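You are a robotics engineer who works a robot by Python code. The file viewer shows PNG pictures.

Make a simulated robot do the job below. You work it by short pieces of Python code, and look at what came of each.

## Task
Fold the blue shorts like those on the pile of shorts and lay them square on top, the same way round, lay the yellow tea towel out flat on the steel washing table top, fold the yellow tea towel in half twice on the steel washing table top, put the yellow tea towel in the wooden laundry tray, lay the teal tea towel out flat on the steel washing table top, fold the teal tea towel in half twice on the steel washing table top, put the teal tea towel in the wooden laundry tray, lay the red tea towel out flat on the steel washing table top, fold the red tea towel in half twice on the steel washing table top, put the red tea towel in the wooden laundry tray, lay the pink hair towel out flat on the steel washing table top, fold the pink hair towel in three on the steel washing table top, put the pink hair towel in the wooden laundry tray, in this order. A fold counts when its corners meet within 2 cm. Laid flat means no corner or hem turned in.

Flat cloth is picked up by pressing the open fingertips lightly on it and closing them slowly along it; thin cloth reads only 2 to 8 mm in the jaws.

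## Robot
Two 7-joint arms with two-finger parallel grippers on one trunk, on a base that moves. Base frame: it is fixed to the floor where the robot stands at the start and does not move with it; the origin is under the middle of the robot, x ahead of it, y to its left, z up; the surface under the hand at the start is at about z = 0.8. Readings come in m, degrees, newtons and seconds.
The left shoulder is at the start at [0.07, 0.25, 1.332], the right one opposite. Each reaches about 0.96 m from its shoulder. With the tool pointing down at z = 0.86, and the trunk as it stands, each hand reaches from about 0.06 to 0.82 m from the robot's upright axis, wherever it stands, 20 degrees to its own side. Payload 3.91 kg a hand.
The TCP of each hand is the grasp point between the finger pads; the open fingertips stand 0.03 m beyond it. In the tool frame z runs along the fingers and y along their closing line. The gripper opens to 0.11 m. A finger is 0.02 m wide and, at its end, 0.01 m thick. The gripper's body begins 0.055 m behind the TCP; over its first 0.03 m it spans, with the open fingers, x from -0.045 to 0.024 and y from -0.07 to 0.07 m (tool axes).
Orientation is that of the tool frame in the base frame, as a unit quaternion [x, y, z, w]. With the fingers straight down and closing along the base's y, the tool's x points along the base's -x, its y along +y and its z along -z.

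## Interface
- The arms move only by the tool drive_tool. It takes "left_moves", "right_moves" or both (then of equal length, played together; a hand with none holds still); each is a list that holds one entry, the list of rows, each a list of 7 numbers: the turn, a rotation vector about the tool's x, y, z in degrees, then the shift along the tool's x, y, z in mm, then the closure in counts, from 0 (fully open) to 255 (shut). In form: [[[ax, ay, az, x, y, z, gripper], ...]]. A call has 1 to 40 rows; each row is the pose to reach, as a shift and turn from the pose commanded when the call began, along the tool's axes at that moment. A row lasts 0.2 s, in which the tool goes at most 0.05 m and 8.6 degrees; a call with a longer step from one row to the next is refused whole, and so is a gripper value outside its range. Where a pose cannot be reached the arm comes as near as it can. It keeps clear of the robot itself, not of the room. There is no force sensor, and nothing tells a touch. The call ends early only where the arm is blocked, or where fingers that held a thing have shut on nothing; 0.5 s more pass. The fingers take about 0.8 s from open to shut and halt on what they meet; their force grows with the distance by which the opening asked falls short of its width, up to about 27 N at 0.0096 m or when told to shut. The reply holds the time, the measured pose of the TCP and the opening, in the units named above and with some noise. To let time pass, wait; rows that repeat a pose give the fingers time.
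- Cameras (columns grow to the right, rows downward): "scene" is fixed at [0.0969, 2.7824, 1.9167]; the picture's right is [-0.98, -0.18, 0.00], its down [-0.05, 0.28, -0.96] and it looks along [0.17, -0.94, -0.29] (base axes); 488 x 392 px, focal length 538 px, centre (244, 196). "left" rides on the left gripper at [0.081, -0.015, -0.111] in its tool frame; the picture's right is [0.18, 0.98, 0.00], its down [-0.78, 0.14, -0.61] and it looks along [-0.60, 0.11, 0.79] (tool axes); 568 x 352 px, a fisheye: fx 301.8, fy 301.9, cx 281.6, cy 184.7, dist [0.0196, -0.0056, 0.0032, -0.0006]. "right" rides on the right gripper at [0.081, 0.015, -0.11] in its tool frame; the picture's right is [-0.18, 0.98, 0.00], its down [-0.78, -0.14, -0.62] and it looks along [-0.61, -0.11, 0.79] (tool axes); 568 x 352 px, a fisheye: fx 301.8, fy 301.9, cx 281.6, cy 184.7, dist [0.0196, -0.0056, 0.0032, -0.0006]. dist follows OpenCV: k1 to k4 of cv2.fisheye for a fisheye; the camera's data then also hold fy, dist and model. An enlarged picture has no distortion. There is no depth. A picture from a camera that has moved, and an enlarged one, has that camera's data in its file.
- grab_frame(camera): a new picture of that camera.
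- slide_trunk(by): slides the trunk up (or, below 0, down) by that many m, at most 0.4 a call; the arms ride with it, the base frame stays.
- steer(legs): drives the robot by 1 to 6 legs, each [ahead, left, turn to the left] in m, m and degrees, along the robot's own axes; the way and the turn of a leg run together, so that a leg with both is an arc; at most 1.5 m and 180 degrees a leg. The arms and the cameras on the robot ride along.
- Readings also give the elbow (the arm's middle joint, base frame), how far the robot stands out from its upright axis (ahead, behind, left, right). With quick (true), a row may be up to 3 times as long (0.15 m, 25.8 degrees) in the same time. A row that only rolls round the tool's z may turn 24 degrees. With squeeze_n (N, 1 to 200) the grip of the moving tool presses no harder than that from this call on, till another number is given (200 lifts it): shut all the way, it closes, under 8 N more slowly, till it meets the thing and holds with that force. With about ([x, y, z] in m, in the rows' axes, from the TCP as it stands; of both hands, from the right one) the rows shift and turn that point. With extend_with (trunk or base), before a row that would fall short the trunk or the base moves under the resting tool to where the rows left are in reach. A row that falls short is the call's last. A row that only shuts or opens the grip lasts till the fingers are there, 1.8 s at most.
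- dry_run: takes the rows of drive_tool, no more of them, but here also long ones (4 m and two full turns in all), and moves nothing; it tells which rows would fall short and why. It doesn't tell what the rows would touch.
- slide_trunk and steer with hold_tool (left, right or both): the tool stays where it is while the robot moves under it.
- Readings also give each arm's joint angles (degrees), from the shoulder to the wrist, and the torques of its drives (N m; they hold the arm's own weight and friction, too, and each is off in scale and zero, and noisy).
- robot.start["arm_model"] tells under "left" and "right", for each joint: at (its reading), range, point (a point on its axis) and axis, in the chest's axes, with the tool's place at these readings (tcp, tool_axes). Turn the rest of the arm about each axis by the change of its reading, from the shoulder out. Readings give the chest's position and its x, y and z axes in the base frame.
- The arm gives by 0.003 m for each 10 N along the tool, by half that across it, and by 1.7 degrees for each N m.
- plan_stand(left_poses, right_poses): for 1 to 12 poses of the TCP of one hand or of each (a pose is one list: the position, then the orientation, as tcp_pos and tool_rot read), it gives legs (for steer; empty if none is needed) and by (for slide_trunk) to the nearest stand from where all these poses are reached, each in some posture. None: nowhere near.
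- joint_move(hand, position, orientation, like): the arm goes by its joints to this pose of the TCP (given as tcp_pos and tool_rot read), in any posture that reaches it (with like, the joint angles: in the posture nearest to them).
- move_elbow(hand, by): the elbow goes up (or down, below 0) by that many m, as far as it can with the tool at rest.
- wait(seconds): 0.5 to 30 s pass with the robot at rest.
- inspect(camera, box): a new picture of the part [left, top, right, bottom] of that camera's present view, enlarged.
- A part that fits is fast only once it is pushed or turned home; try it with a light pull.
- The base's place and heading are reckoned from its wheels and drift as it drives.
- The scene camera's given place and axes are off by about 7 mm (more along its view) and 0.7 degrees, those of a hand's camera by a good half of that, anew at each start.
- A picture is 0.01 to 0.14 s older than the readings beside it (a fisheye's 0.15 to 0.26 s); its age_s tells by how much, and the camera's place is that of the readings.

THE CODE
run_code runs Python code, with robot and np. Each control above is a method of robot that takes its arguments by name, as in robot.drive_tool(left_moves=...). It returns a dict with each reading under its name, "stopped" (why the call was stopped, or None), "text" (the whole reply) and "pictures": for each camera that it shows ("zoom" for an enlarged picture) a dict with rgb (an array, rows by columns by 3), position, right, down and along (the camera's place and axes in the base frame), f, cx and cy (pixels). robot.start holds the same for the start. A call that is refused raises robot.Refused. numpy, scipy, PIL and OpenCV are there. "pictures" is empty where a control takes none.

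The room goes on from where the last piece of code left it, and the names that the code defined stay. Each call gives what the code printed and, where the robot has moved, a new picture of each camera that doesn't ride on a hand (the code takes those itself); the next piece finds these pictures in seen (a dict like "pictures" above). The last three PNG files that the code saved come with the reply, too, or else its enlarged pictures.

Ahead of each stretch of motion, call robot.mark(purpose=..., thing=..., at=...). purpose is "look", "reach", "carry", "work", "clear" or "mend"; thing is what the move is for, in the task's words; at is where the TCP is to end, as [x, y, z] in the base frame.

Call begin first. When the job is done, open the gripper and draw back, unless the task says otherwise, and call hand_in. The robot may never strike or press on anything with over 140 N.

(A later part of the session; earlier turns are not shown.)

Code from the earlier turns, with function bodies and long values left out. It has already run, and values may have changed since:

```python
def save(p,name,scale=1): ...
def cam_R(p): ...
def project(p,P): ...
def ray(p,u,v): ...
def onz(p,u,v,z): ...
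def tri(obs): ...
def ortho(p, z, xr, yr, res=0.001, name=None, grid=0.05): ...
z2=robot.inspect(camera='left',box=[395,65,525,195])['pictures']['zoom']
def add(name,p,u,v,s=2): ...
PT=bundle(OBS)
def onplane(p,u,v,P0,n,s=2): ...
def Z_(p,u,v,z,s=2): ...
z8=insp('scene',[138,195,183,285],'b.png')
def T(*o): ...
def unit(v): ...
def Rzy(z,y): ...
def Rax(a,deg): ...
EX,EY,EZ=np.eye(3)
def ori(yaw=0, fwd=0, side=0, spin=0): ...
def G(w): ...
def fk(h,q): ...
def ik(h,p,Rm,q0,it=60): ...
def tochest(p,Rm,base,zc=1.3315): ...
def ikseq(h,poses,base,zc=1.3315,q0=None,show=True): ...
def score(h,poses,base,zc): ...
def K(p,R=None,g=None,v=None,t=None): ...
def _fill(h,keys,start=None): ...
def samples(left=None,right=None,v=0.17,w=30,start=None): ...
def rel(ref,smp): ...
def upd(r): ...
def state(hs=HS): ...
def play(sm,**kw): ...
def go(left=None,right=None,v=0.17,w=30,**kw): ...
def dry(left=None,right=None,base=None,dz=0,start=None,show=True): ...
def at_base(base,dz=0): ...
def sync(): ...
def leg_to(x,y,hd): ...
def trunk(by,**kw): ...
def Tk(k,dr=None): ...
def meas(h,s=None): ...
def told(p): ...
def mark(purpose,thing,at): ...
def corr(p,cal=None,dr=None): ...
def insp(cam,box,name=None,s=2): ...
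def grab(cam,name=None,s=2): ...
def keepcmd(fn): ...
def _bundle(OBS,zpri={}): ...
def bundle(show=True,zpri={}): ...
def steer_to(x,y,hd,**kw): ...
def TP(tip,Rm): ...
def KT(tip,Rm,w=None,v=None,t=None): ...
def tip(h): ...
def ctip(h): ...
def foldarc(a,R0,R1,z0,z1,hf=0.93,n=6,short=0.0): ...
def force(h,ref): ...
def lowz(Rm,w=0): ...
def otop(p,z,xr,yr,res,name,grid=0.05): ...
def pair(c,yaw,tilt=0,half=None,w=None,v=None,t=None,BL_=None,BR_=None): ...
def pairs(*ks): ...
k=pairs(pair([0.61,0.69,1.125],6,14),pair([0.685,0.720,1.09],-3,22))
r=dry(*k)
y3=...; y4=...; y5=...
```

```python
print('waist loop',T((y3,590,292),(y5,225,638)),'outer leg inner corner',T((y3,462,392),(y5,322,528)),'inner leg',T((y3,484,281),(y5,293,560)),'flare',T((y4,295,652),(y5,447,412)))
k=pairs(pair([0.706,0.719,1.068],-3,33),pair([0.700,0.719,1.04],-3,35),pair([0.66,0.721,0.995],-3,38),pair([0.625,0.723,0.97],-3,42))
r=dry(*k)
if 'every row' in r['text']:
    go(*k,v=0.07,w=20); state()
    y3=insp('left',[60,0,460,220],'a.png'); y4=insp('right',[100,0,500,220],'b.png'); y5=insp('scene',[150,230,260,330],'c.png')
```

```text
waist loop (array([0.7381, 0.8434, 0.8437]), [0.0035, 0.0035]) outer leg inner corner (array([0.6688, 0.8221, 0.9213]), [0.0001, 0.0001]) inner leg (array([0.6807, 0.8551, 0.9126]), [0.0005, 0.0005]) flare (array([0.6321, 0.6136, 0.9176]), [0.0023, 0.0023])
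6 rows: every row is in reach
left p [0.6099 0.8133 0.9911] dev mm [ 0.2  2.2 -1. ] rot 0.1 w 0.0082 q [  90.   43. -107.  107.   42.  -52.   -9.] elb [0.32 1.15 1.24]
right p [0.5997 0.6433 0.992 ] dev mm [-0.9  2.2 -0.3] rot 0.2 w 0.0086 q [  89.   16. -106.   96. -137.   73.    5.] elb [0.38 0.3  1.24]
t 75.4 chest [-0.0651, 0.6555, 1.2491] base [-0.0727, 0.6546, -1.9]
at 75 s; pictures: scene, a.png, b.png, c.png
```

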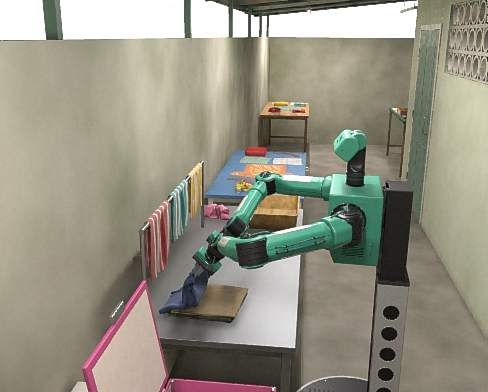

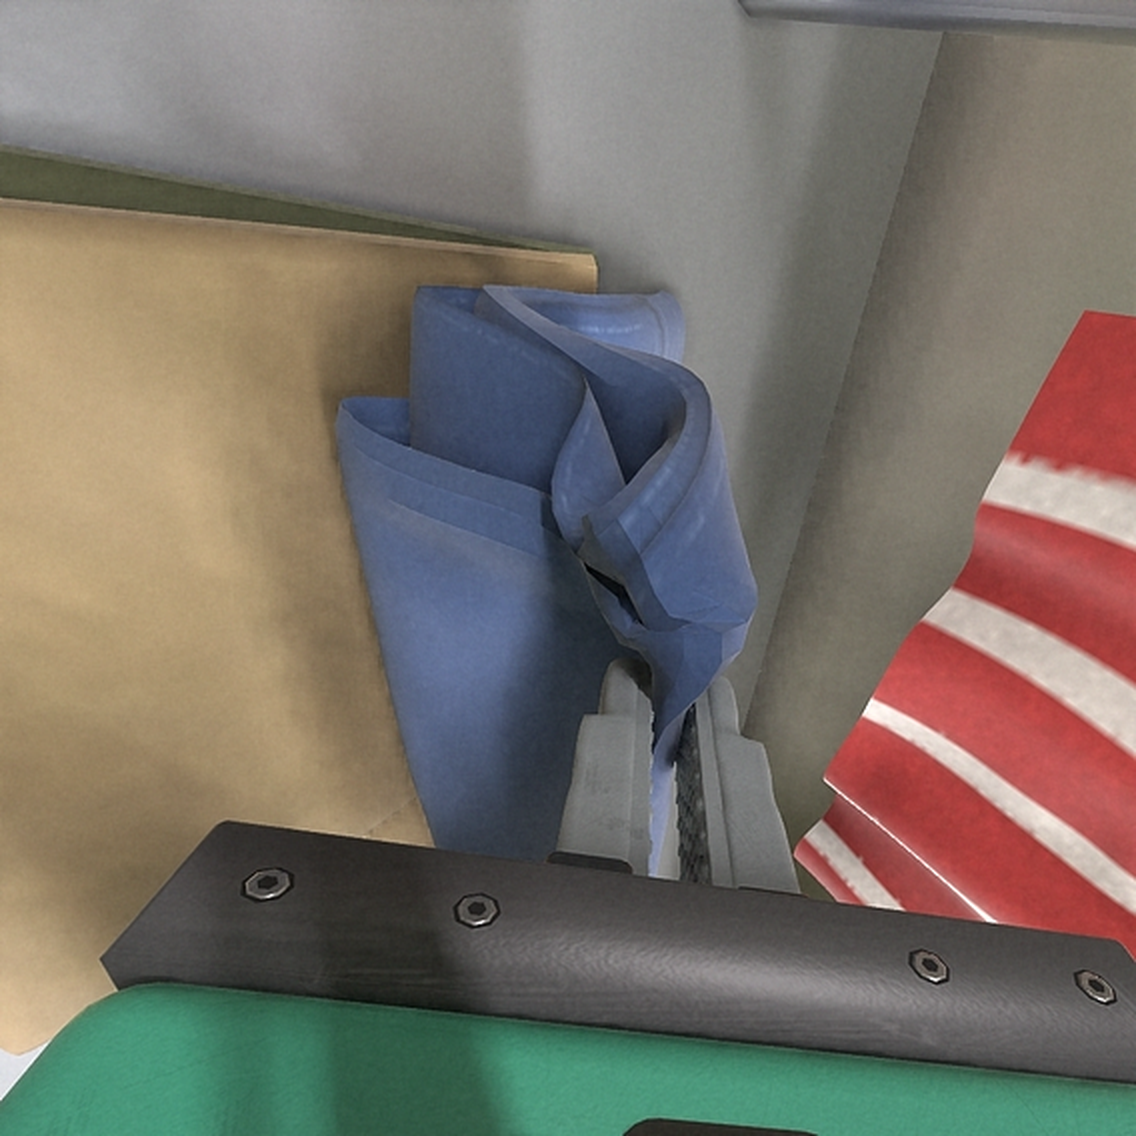

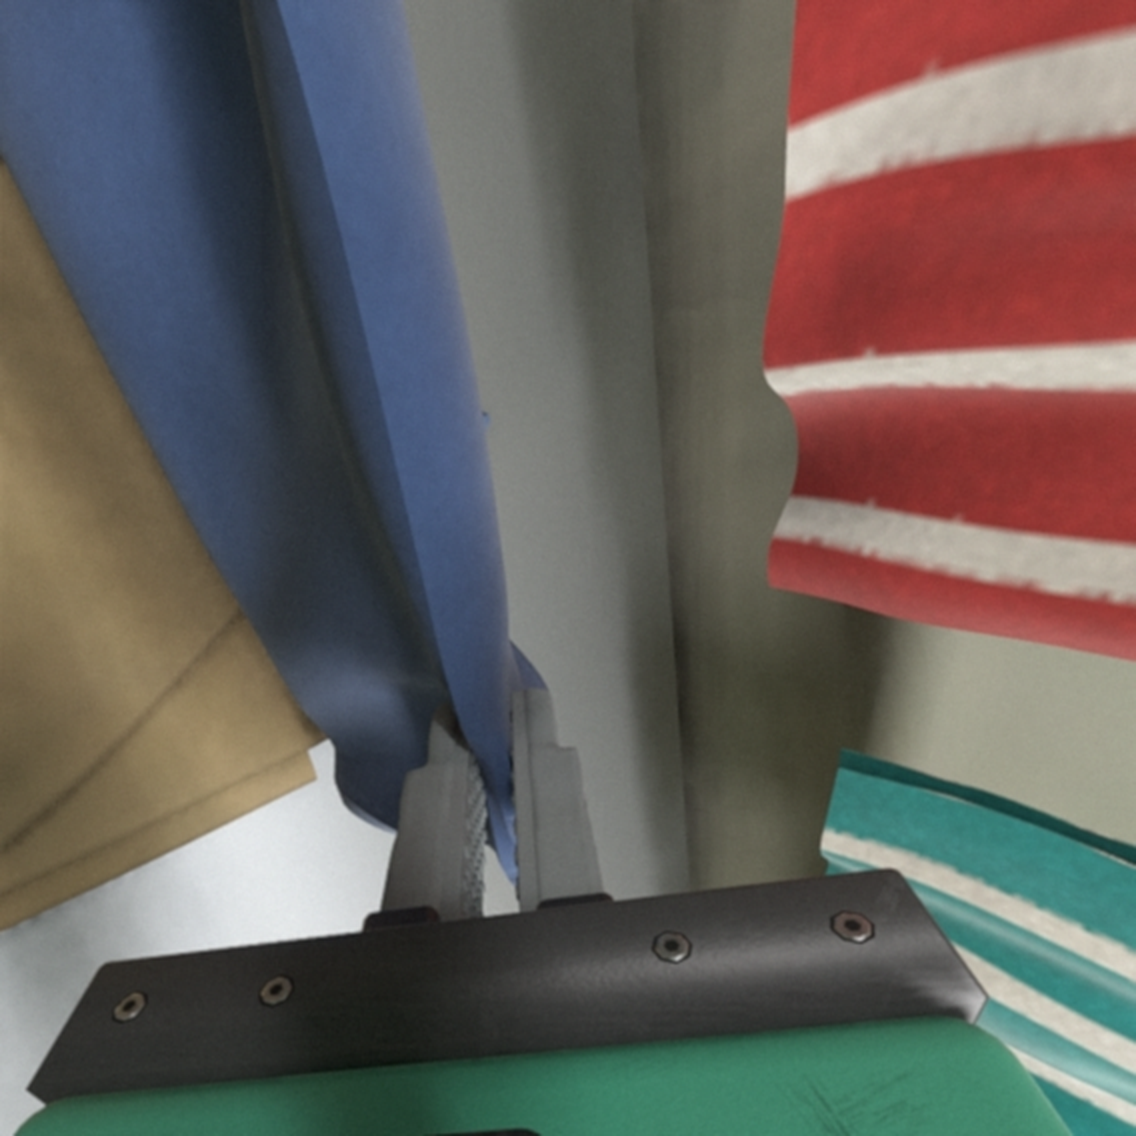

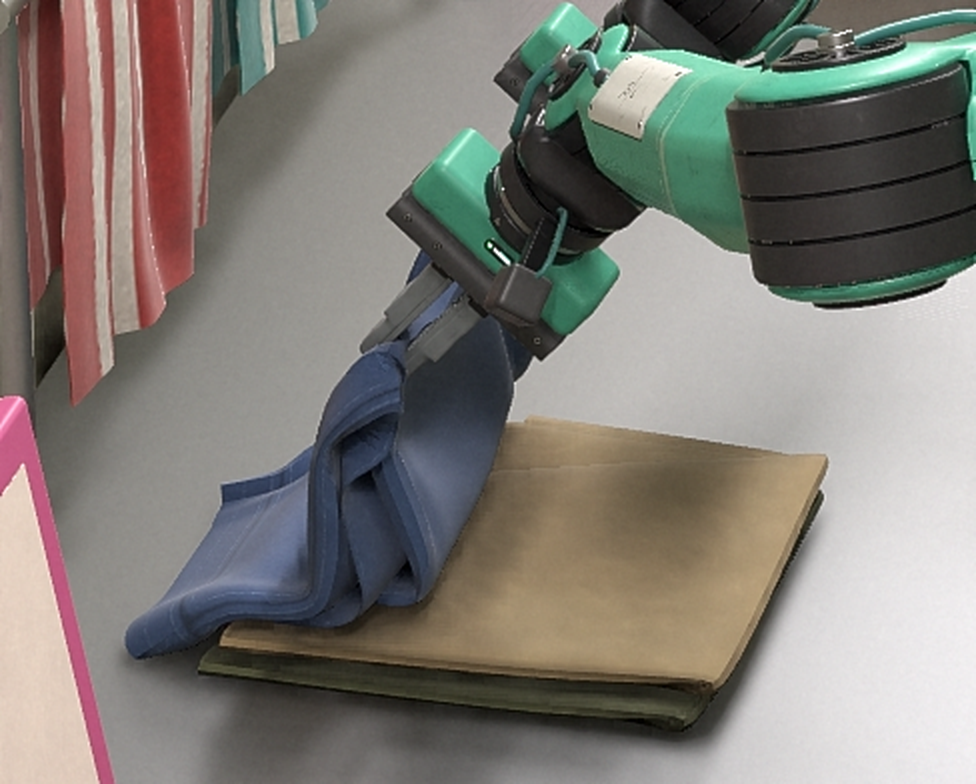

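```python
print('bottom leg bend',T((y3,343,402),(y5,420,598)),'inner leg bend',T((y3,418,288),(y5,352,620)),'waist loop',T((y3,672,296),(y5,130,652)),'waist outer',Z_(y5,222,487,0.83))
print('flare',Z_(y4,345,800,0.82),Z_(y4,395,830,0.81))
y6=insp('scene',[172,280,212,320],'a.png'); y7=insp('left',[170,20,310,130],'b.png'); y8=insp('right',[200,100,300,190],'c.png')
```

```text
bottom leg bend (array([0.6083, 0.8371, 0.8481]), [0.0004, 0.0004]) inner leg bend (array([0.6374, 0.8628, 0.846 ]), [0.0008, 0.0008]) waist loop (array([0.7633, 0.8541, 0.8126]), [0.0005, 0.0005]) waist outer [0.759  0.6942 0.83  ]
flare [0.616  0.5435 0.82  ] [0.638  0.4973 0.81  ]
at 75 s; pictures: a.png, b.png, c.png
```

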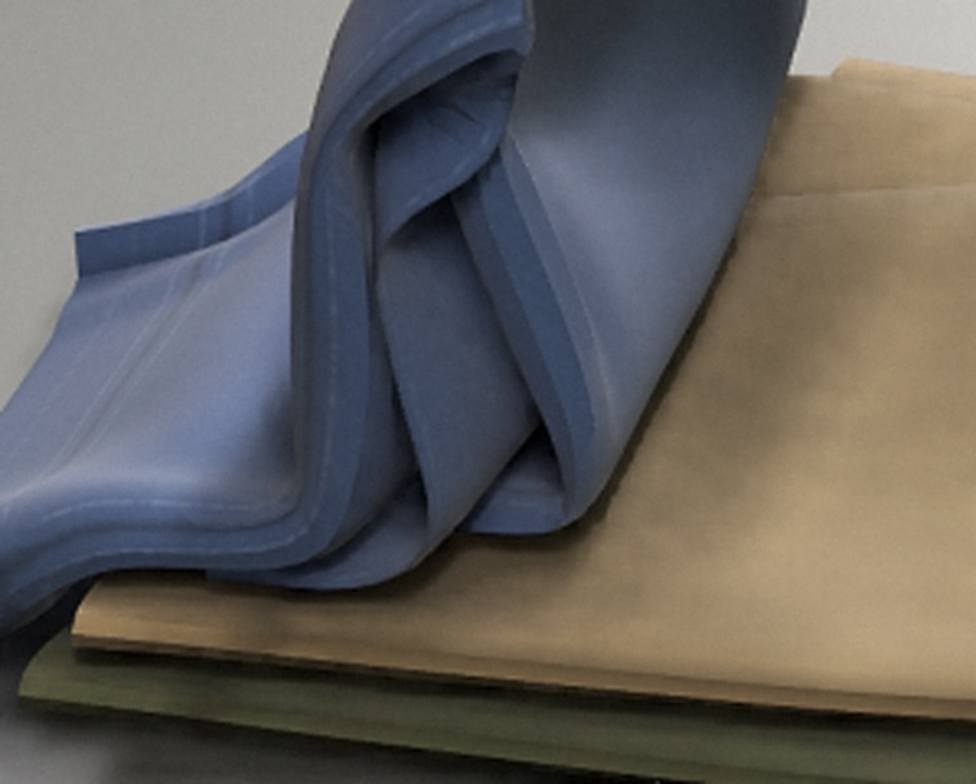

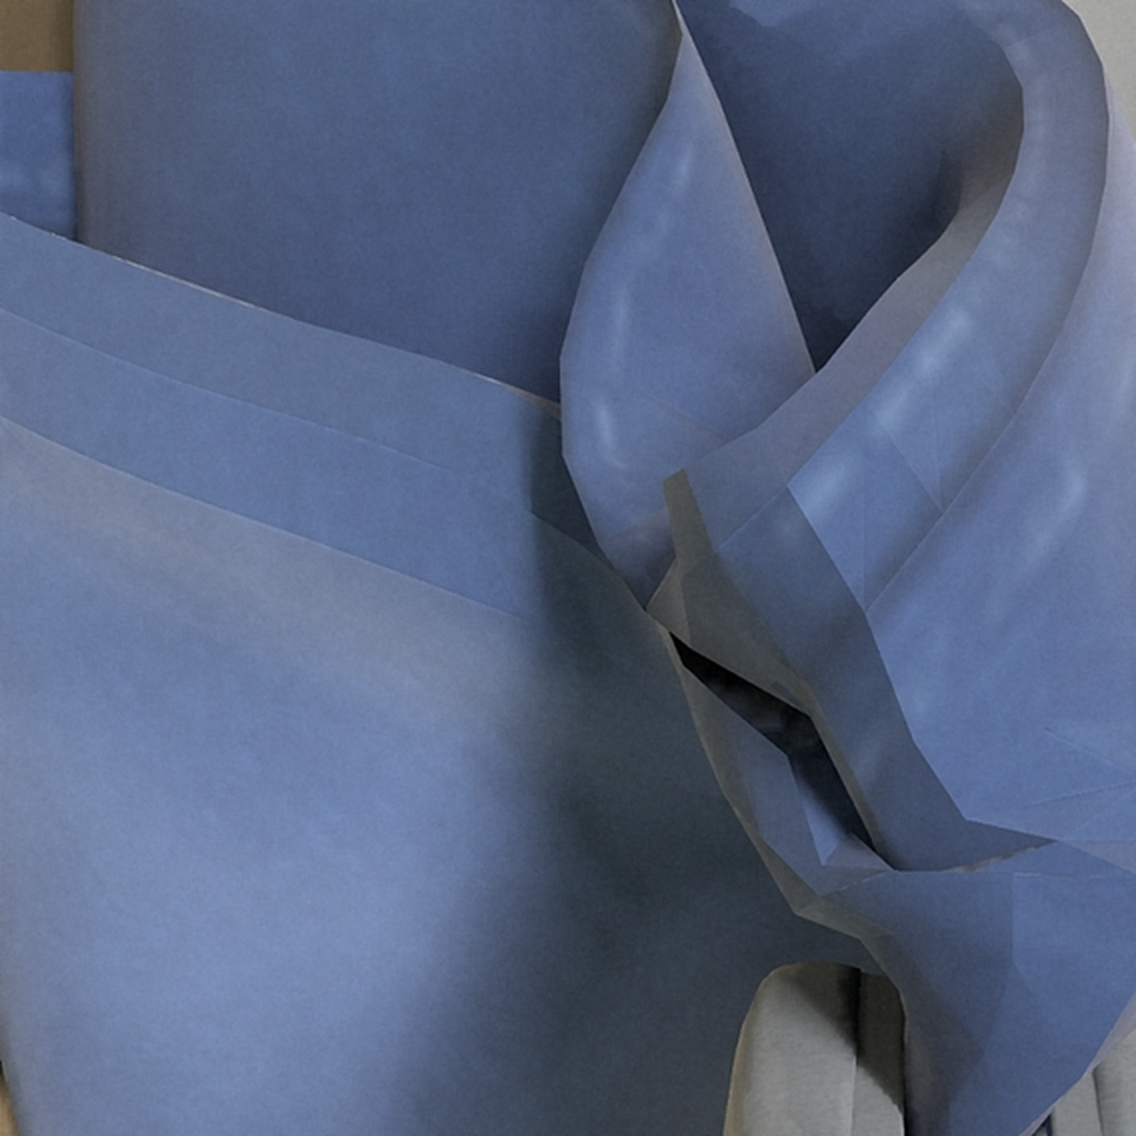

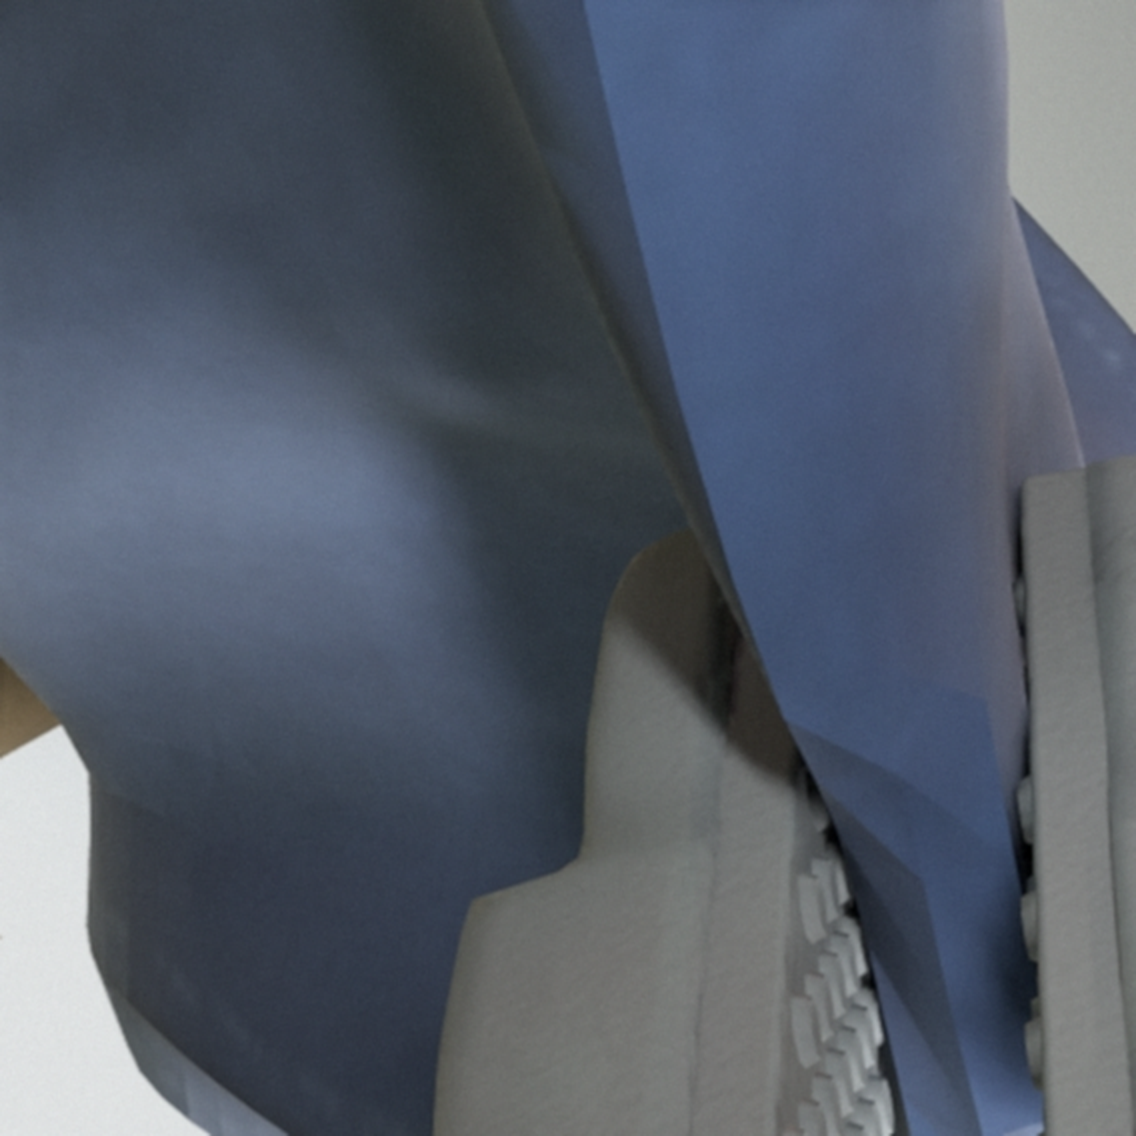

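```python
k=pairs(pair([0.56,0.725,0.925],-3,50),pair([0.50,0.728,0.88],-3,57),pair([0.472,0.730,0.862],-3,60))
r=dry(*k)
if 'every row' in r['text']:
    go(*k,v=0.08,w=20); state()
    y3=insp('left',[100,0,460,200],'a.png'); y4=insp('right',[100,0,500,220],'b.png'); y5=insp('scene',[160,260,260,330],'c.png')
```

```text
6 rows: every row is in reach
left p [0.4508 0.8201 0.876 ] dev mm [-0.1  1.7 -0.9] rot 0.4 w 0.0082 q [  63.   49. -111.  124.  -16.  -68.   18.] elb [0.26 1.18 1.12]
right p [0.4407 0.6501 0.8767] dev mm [-1.   1.7 -0.3] rot 0.3 w 0.0066 q [  85.    4. -133.  112. -164.   93.   46.] elb [0.39 0.38 1.2 ]
t 78.7 chest [-0.0663, 0.6556, 1.251] base [-0.0727, 0.6546, -1.9]
at 79 s; pictures: scene, a.png, b.png, c.png
```

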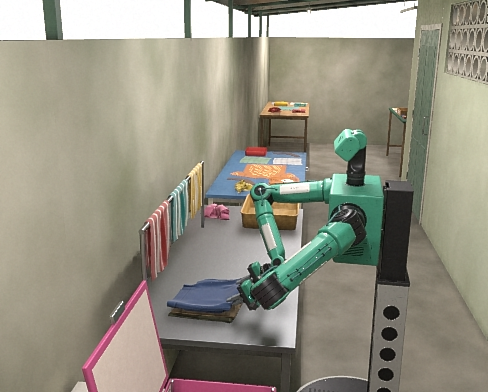

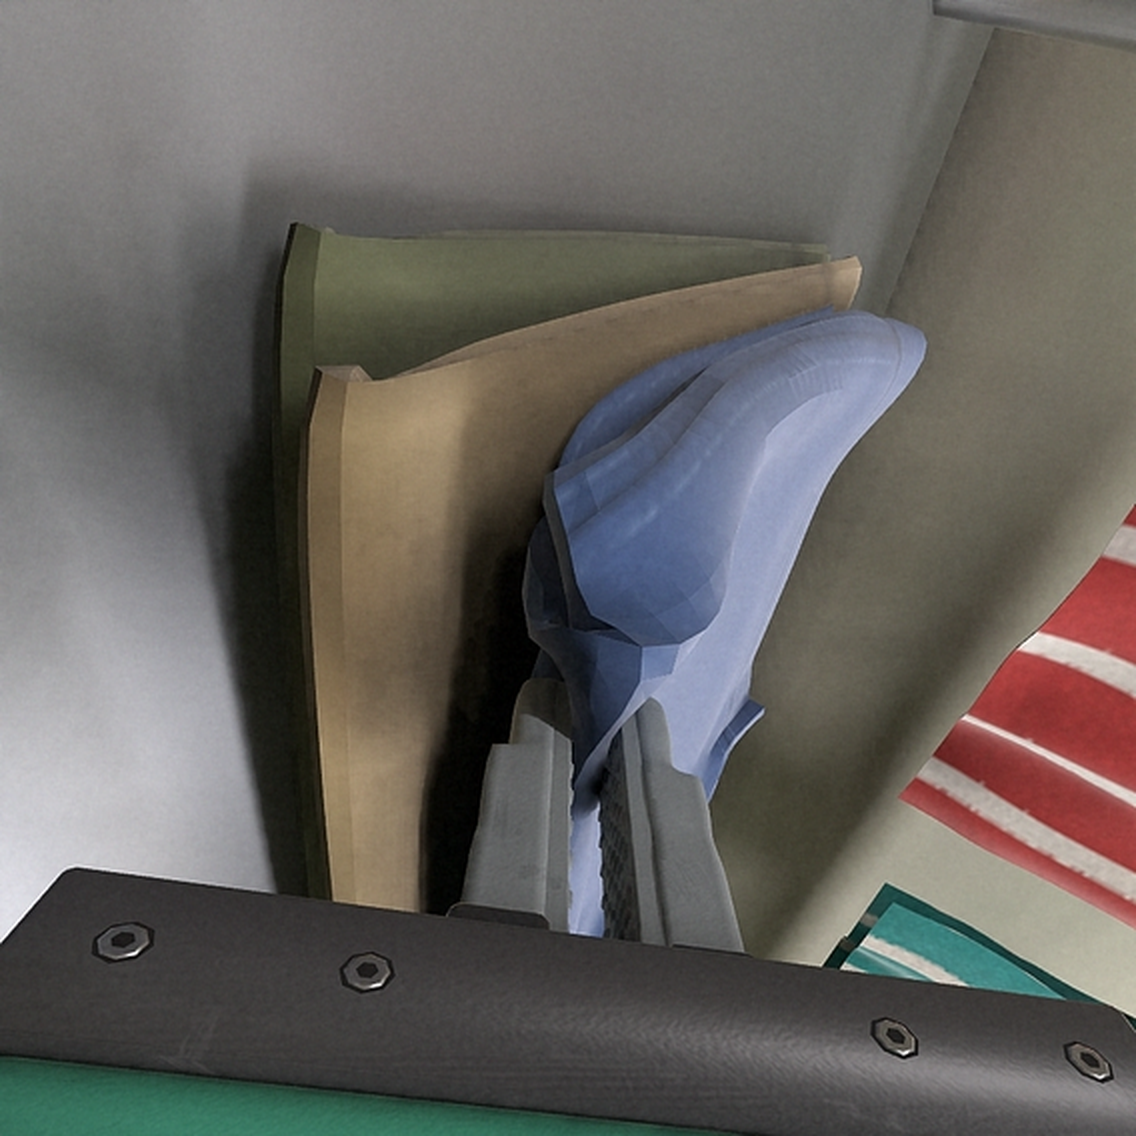

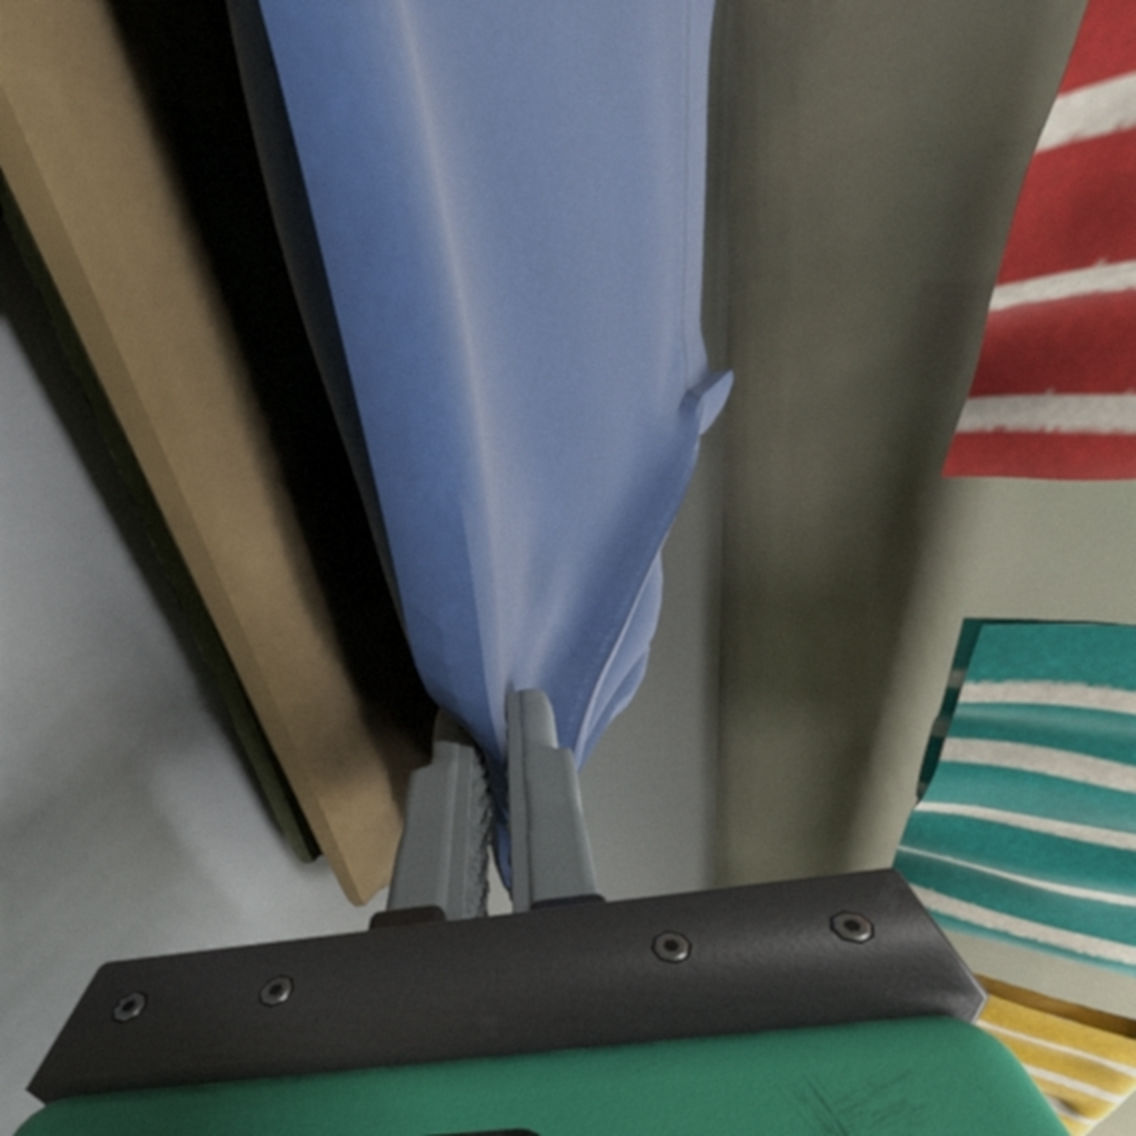

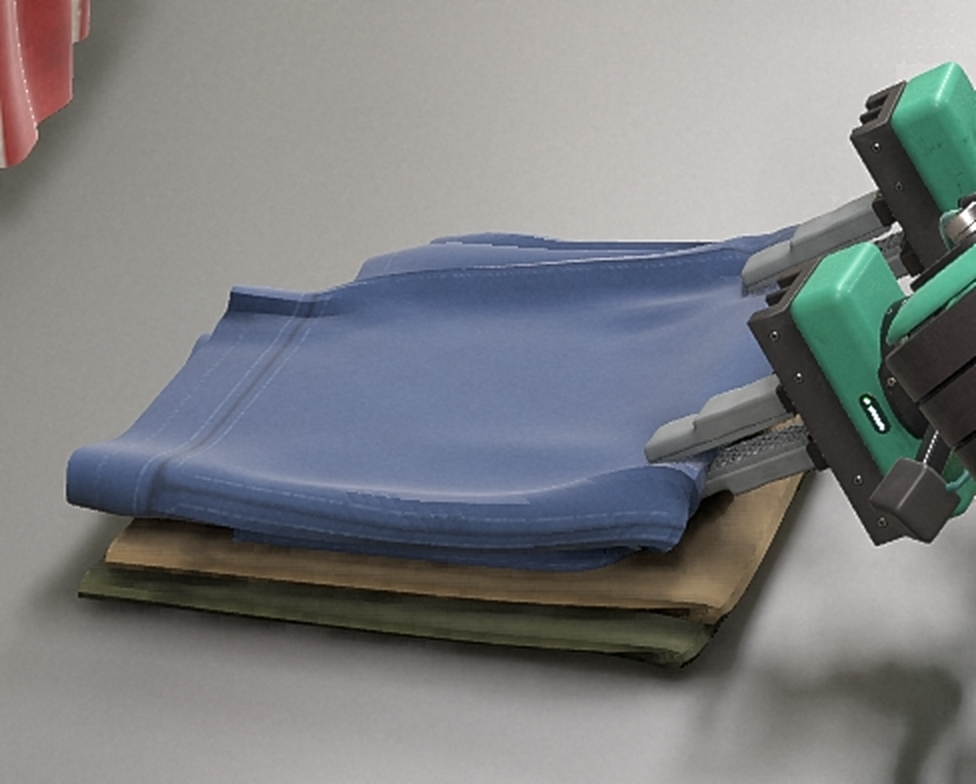

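```python
print('waist loop',T((y3,925,340),(y5,67,475)),'waist outer tip',T((y3,765,713),(y4,733,373),(y5,231,291)))
print('inner leg inner corner',T((y3,833,308),(y5,233,541)),'fold left',T((y3,551,474),(y5,672,551)))
print('pile',T((y3,860,258),(y5,105,560)),PT['pWl'])
print(Z_(y5,365,262,0.84),Z_(y5,432,241,0.835))
```

```text
waist loop (array([0.7292, 0.8509, 0.8611]), [0.0028, 0.0028]) waist outer tip (array([0.7018, 0.6828, 0.8671]), [0.0034, 0.0015, 0.0021])
inner leg inner corner (array([0.6539, 0.864 , 0.8417]), [0.0013, 0.0013]) fold left (array([0.4657, 0.8666, 0.8545]), [0.0014, 0.0014])
pile (array([0.7081, 0.8707, 0.8317]), [0.0012, 0.0012]) [0.7067 0.8708 0.8328]
[0.6636 0.5928 0.84  ] [0.6402 0.5553 0.835 ]
at 79 s; pictures: none, as the robot has not moved
```

```python
k=pairs(pair([0.453,0.738,0.855],-3,60))
k2=pairs(pair([0.451,0.738,0.861],-3,60,w=0.028,t=0.6),pair([0.405,0.741,0.872],-3,58,w=0.03,v=0.06),pair([0.40,0.735,0.97],-3,25,half=0.10,w=0.05))
r=dry(k[0]+k2[0],k[1]+k2[1])
if 'every row' in r['text']:
    go(*k,v=0.03)
    mark('clear','blue shorts',k2[0][-1]['p']); go(*k2,v=0.12); state()
    y3=insp('left',[150,0,568,260],'a.png'); y4=insp('right',[150,0,568,260],'b.png'); y5=insp('scene',[160,260,260,330],'c.png')
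```

```text
14 rows: every row is in reach
left p [0.392  0.8415 0.9967] dev mm [-0.9  1.8 -0.2] rot 0.6 w 0.0499 q [  87.   58. -103.  138.   52.  -69.   -5.] elb [0.25 1.22 1.23]
right p [0.3812 0.6377 0.9972] dev mm [-0.9  1.9  0. ] rot 0.1 w 0.0503 q [  96.   18. -109.  125. -120.   82.   24.] elb [0.37 0.29 1.28]
t 83.7 chest [-0.0666, 0.6555, 1.2511] base [-0.0728, 0.6546, -1.9]
at 84 s; pictures: scene, a.png, b.png, c.png
```

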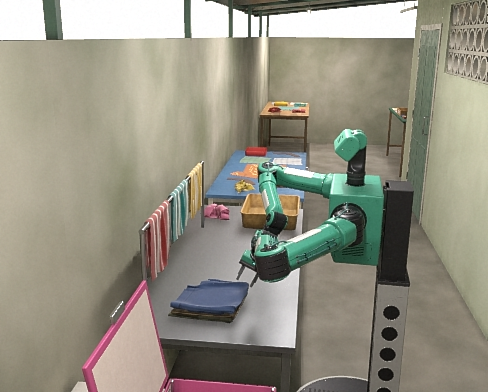

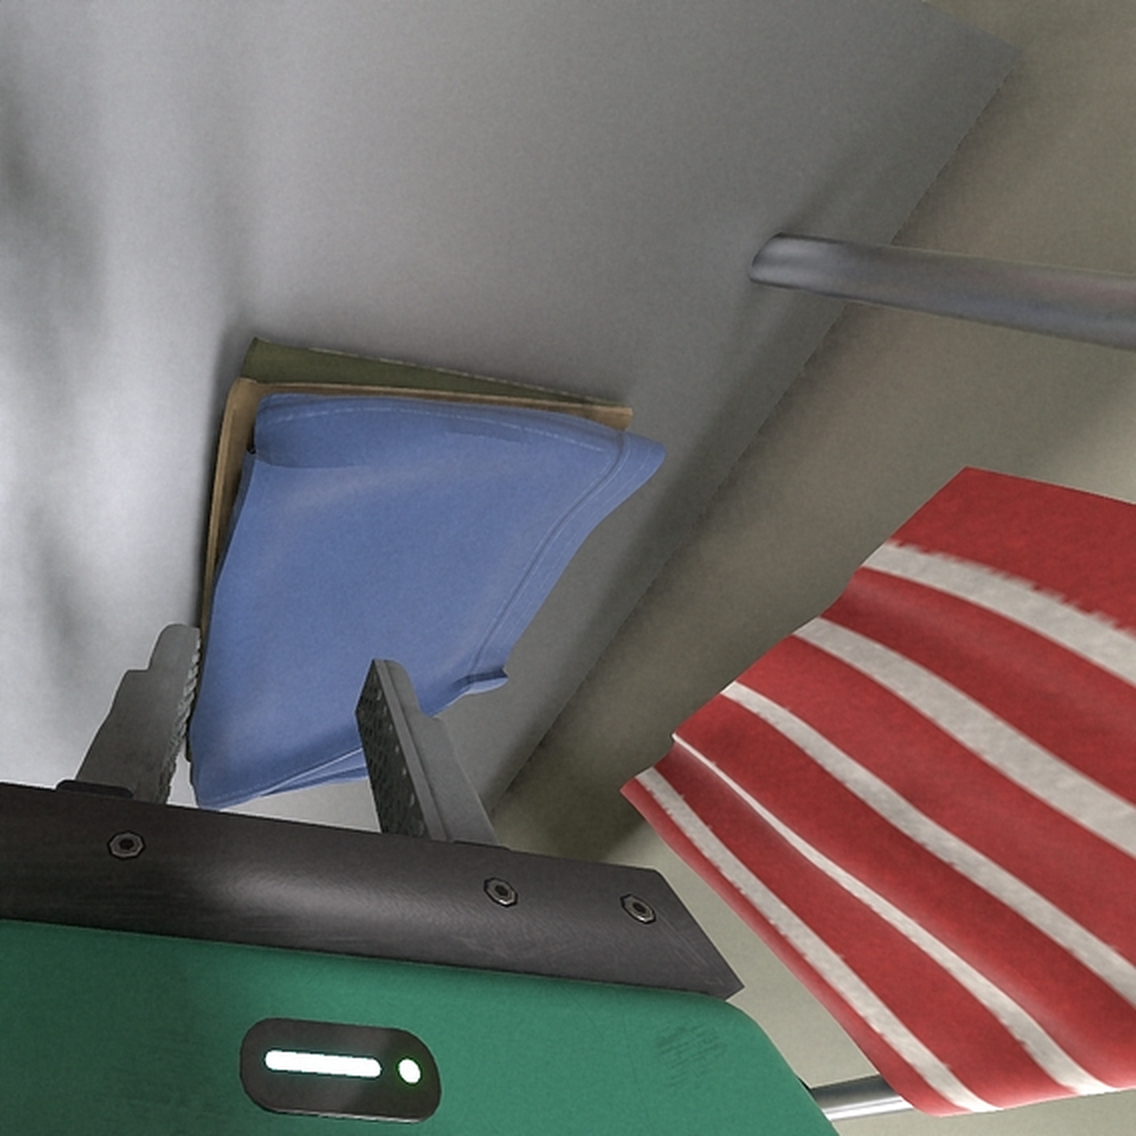

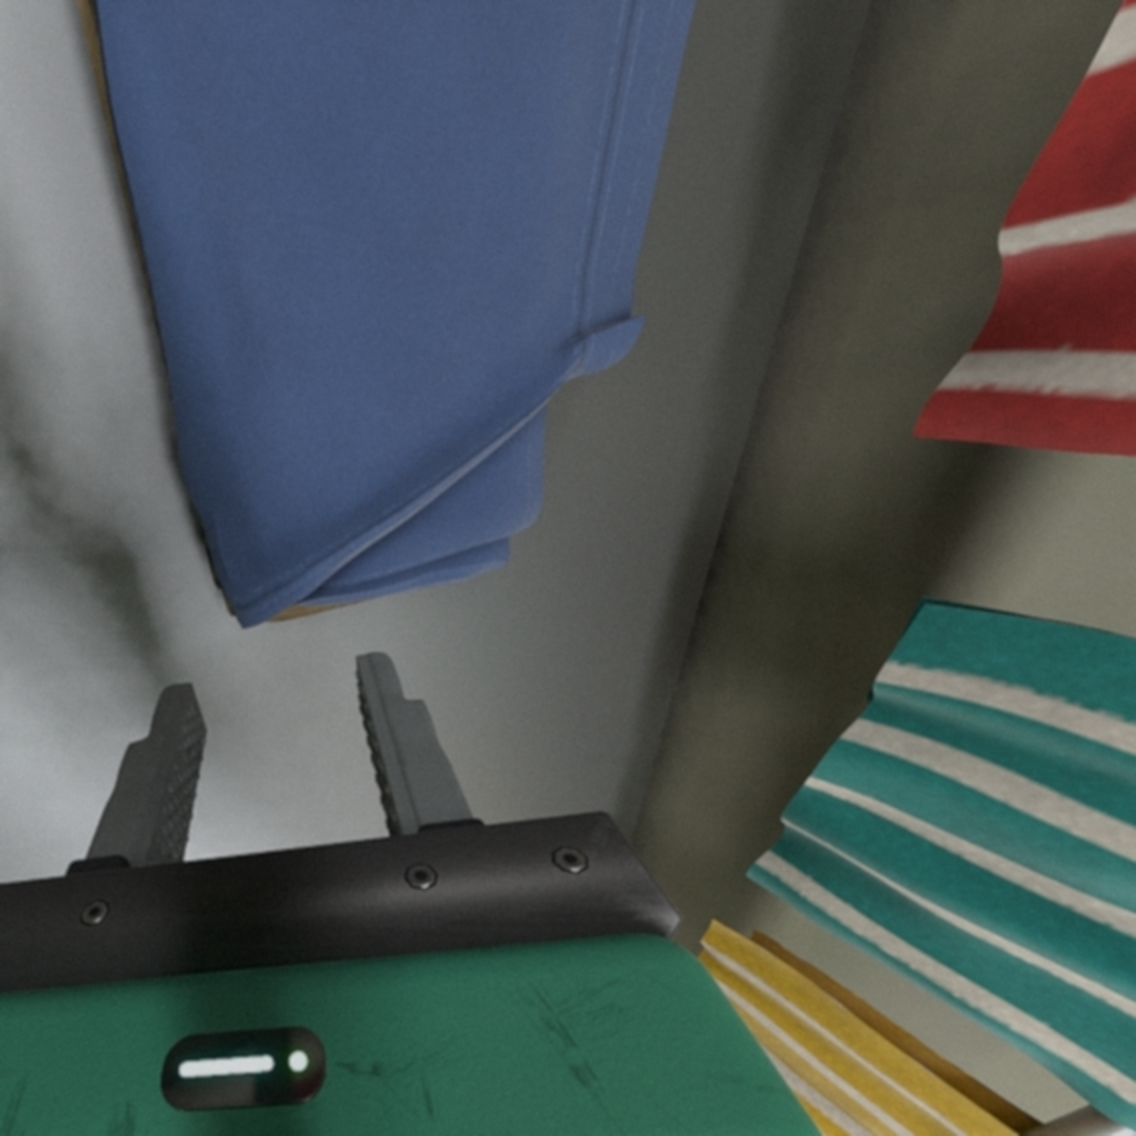

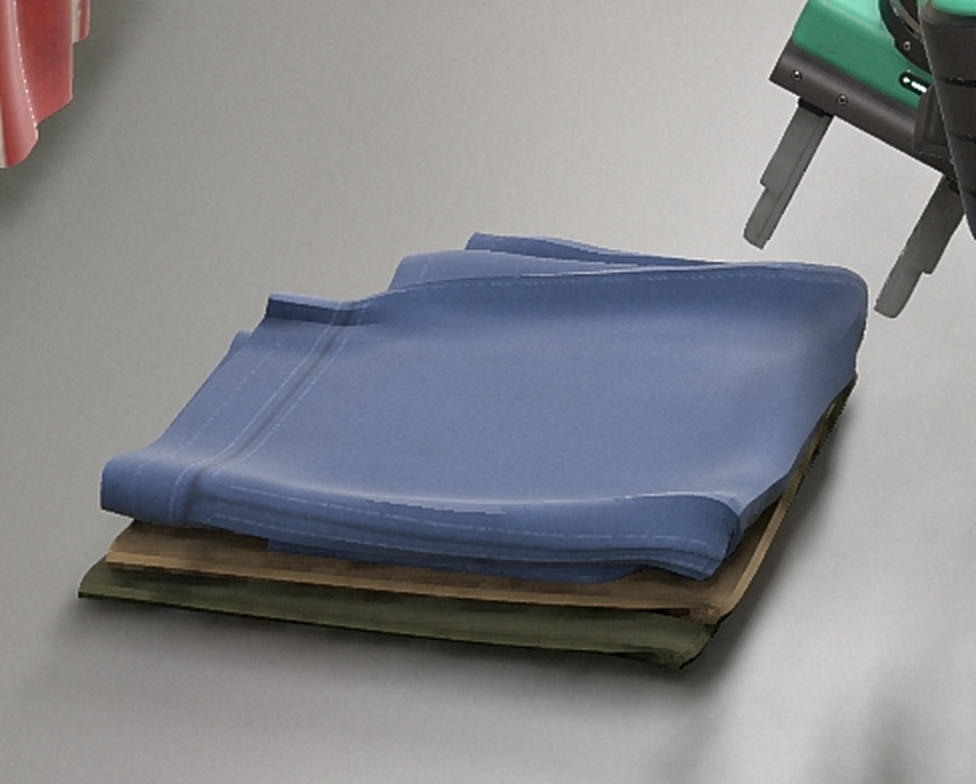

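```python
y6=insp('right',[290,70,400,170],'a.png'); y7=insp('scene',[185,272,225,302],'b.png')
print('waist loop',T((y3,665,450),(y5,102,478)),PT['pWl'])
print('waist outer tip',T((y3,508,681),(y4,642,319),(y5,269,296)),PT['pWr'])
print('inner leg outer corner',T((y4,541,515),(y5,402,259)),PT['pH1'])
print('bottom leg outer corner',T((y4,508,563),(y5,473,235)),PT['pH2'])
print('fold right',T((y3,203,808),(y4,243,627)),PT['pFr'])
print('fold left',T((y3,262,400),(y5,706,578)),PT['pFl'])
print('inner leg inner corner',Z_(y5,268,549,0.8417))
otop(y4,0.845,(0.38,0.78),(0.5,0.92),0.0004,'c.png',0.02)
```

```text
waist loop (array([0.7123, 0.856 , 0.86  ]), [0.0006, 0.0006]) [0.7067 0.8708 0.8328]
waist outer tip (array([0.6824, 0.6877, 0.8667]), [0.0029, 0.0026, 0.0017]) [0.6948 0.6791 0.8329]
inner leg outer corner (array([0.6447, 0.5967, 0.8447]), [0.0001, 0.0001]) [0.623  0.5865 0.8276]
bottom leg outer corner (array([0.6151, 0.5756, 0.8489]), [0.0005, 0.0005]) [0.6081 0.5686 0.8242]
fold right (array([0.4202, 0.6162, 0.8674]), [0.0012, 0.0012]) [0.4253 0.6093 0.8321]
fold left (array([0.4494, 0.8717, 0.8442]), [0.0009, 0.0009]) [0.4434 0.8801 0.836 ]
inner leg inner corner [0.6368 0.871  0.8417]
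at 84 s; pictures: a.png, b.png, c.png
```

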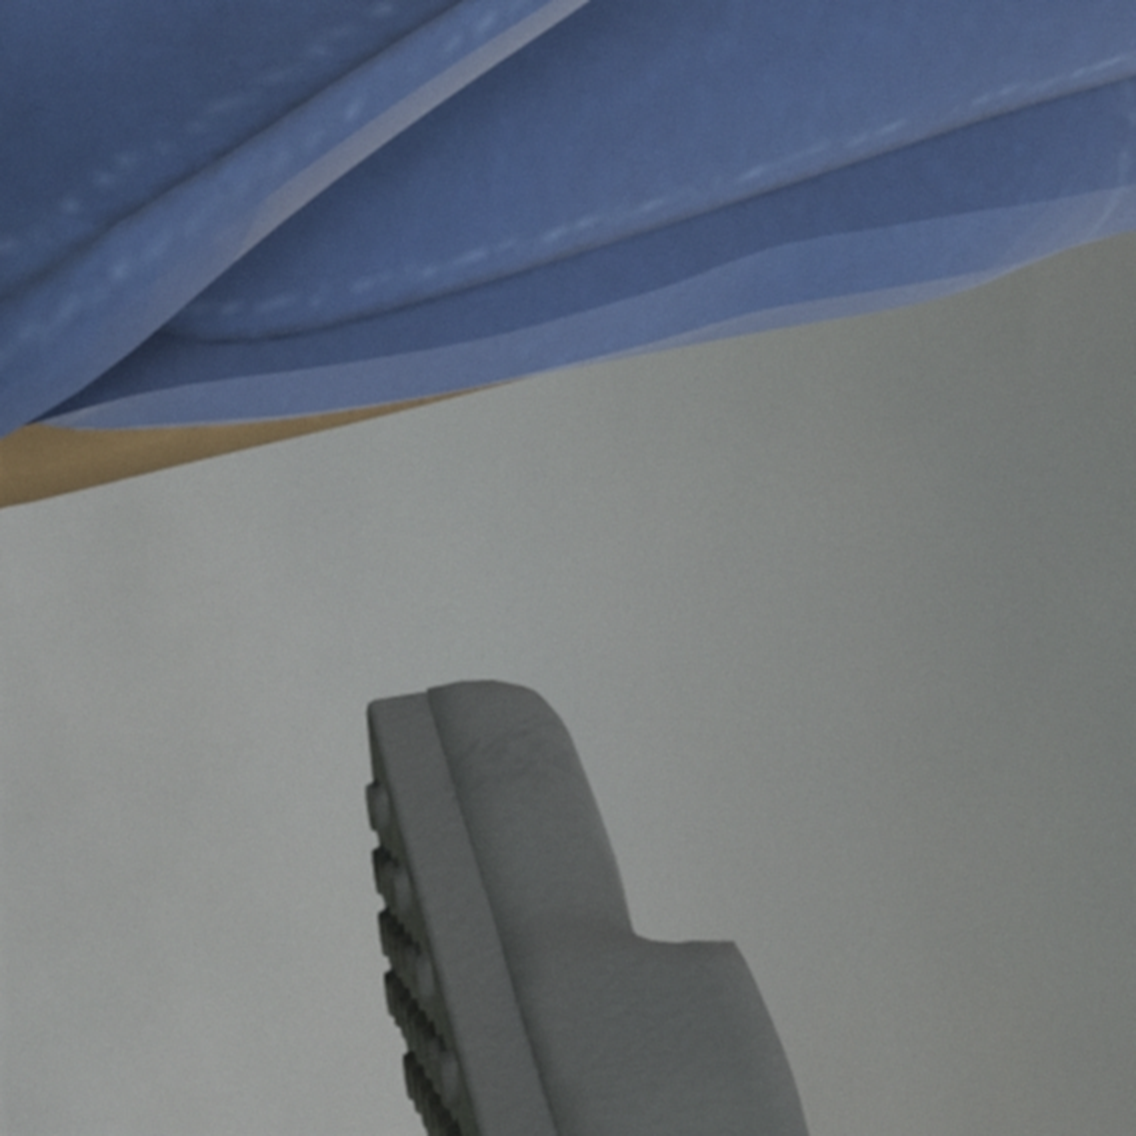

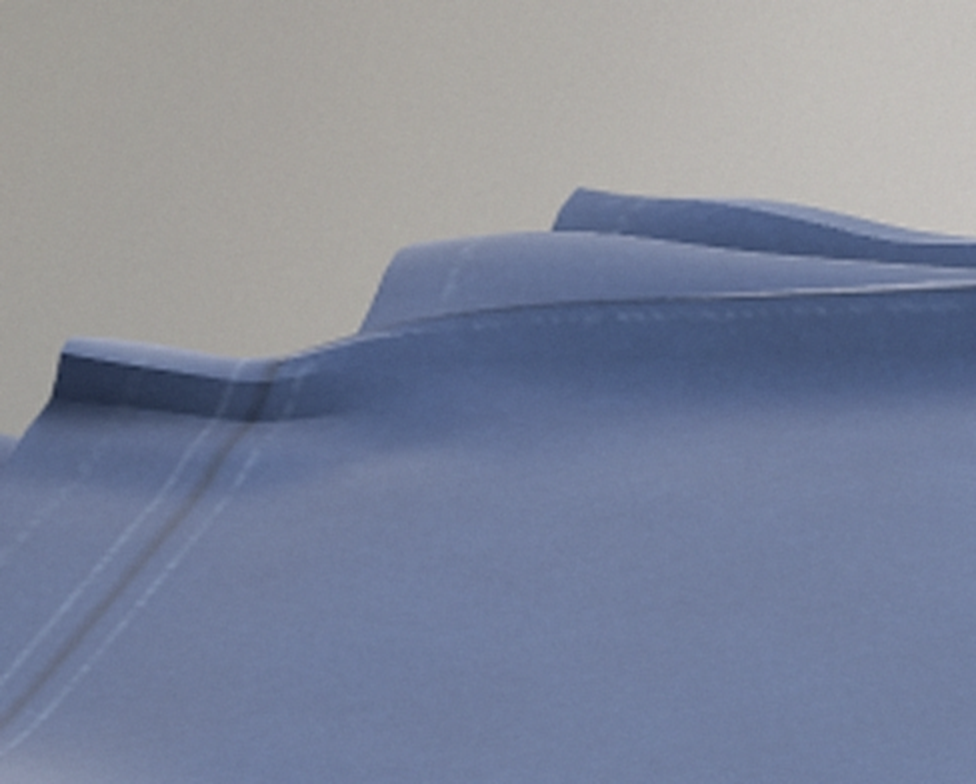

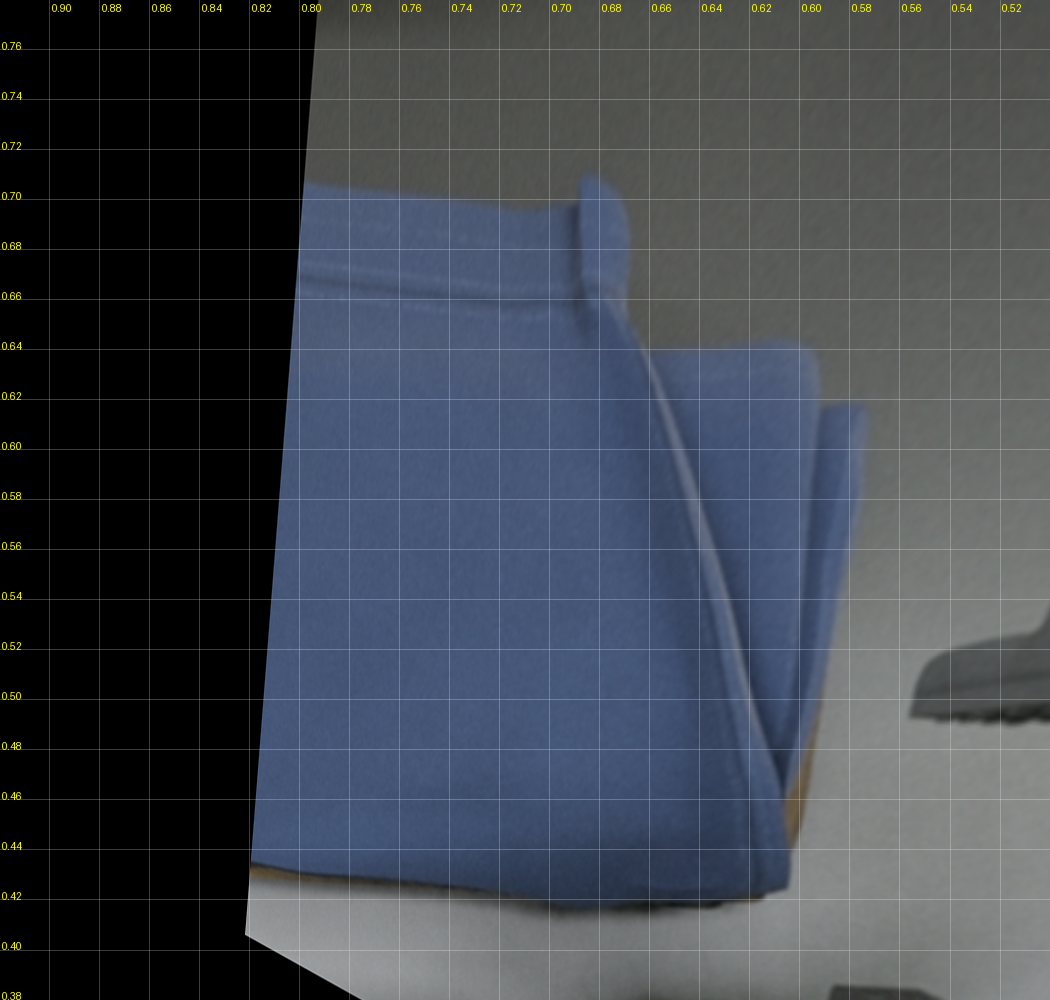

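```python
def Rg(h,pitch=90,b=40,yaw=2):
    # pitch 90: fingers level, pointing ahead and inward by b; pitch 0: fingers down, leaning inward by b
    s=-1 if h=='left' else 1
    return Rax(EZ,yaw)@Rax(EY,90-pitch)@Rax(EZ,s*b)@ori(0,90)
def two(c,half,pitch,b=40,yaw=2,w=None,v=None,t=None):
    e=Rax(EZ,yaw)@EY; c=np.array(c,float)
    return KT(c+e*half,Rg('left',pitch,b,yaw),w,v,t),KT(c-e*half,Rg('right',pitch,b,yaw),w,v,t)
print(Rg('left',90)[:,2],Rg('left',0)[:,2],Rg('left',0)[:,0])
seq=pairs(two([0.73,0.01,0.99],0.19,90),two([0.806,0.01,0.99],0.12,90),two([0.66,0.01,1.08],0.125,65),two([0.53,0.01,1.36],0.125,30),two([0.75,0.01,1.32],0.125,30),two([0.5,0.01,1.05],0.125,15),two([0.27,0.01,0.825],0.125,0,50))
for base,dz in (((0,0.01,2),0),((-0.05,0.01,2),0),((0,0.01,2),0.08),((-0.05,0.01,2),0.08)):
    print(base,dz,end=' '); dry(*seq,base=base,dz=dz,start=at_base(base,dz))
```

```text
[ 0.788  -0.6157 -0.    ] [ 0.0224 -0.6424 -0.766 ] [-0.9994 -0.0349 -0.    ]
(0, 0.01, 2) 0 67 rows: right hand would fall short: row 7, 8, 9, 10, 11, 12, 13, 14, 15, 16, 17, 18, 19, 20, 21 (row 7: joint 3, 5 at its end (1 is at the shoulder); short by 0.037 m and 12.0 degrees; another posture of the arm reaches the last pose; with extend_with the robot looks for a place from which the rows are in reach)
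(-0.05, 0.01, 2) 0 67 rows: right hand would fall short: row 7, 8, 9, 10, 11, 12, 13, 14, 15, 16, 17, 18, 19, 20, 21 (row 7: joint 3, 5 at its end (1 is at the shoulder); short by 0.04 m and 12.0 degrees; another posture of the arm reaches the last pose; with extend_with the robot looks for a place from which the rows are in reach)
(0, 0.01, 2) 0.08 67 rows: right hand would fall short: row 6, 7, 8, 9, 10, 11, 12, 13, 14, 15, 16, 17, 18, 19, 20, 21, 22, 23 (row 6: joint 3, 5 at its end (1 is at the shoulder); short by 0.011 m and 3.0 degrees; another posture of the arm reaches the last pose; with extend_with the robot looks for a place from which the rows are in reach)
(-0.05, 0.01, 2) 0.08 67 rows: right hand would fall short: row 6, 7, 8, 9, 10, 11, 12, 13, 14, 15, 16, 17, 18, 19, 20, 21, 22 (row 6: joint 3, 5 at its end (1 is at the shoulder); short by 0.011 m and 3.0 degrees; another posture of the arm reaches the last pose; with extend_with the robot looks for a place from which the rows are in reach)
at 84 s; pictures: scene
```

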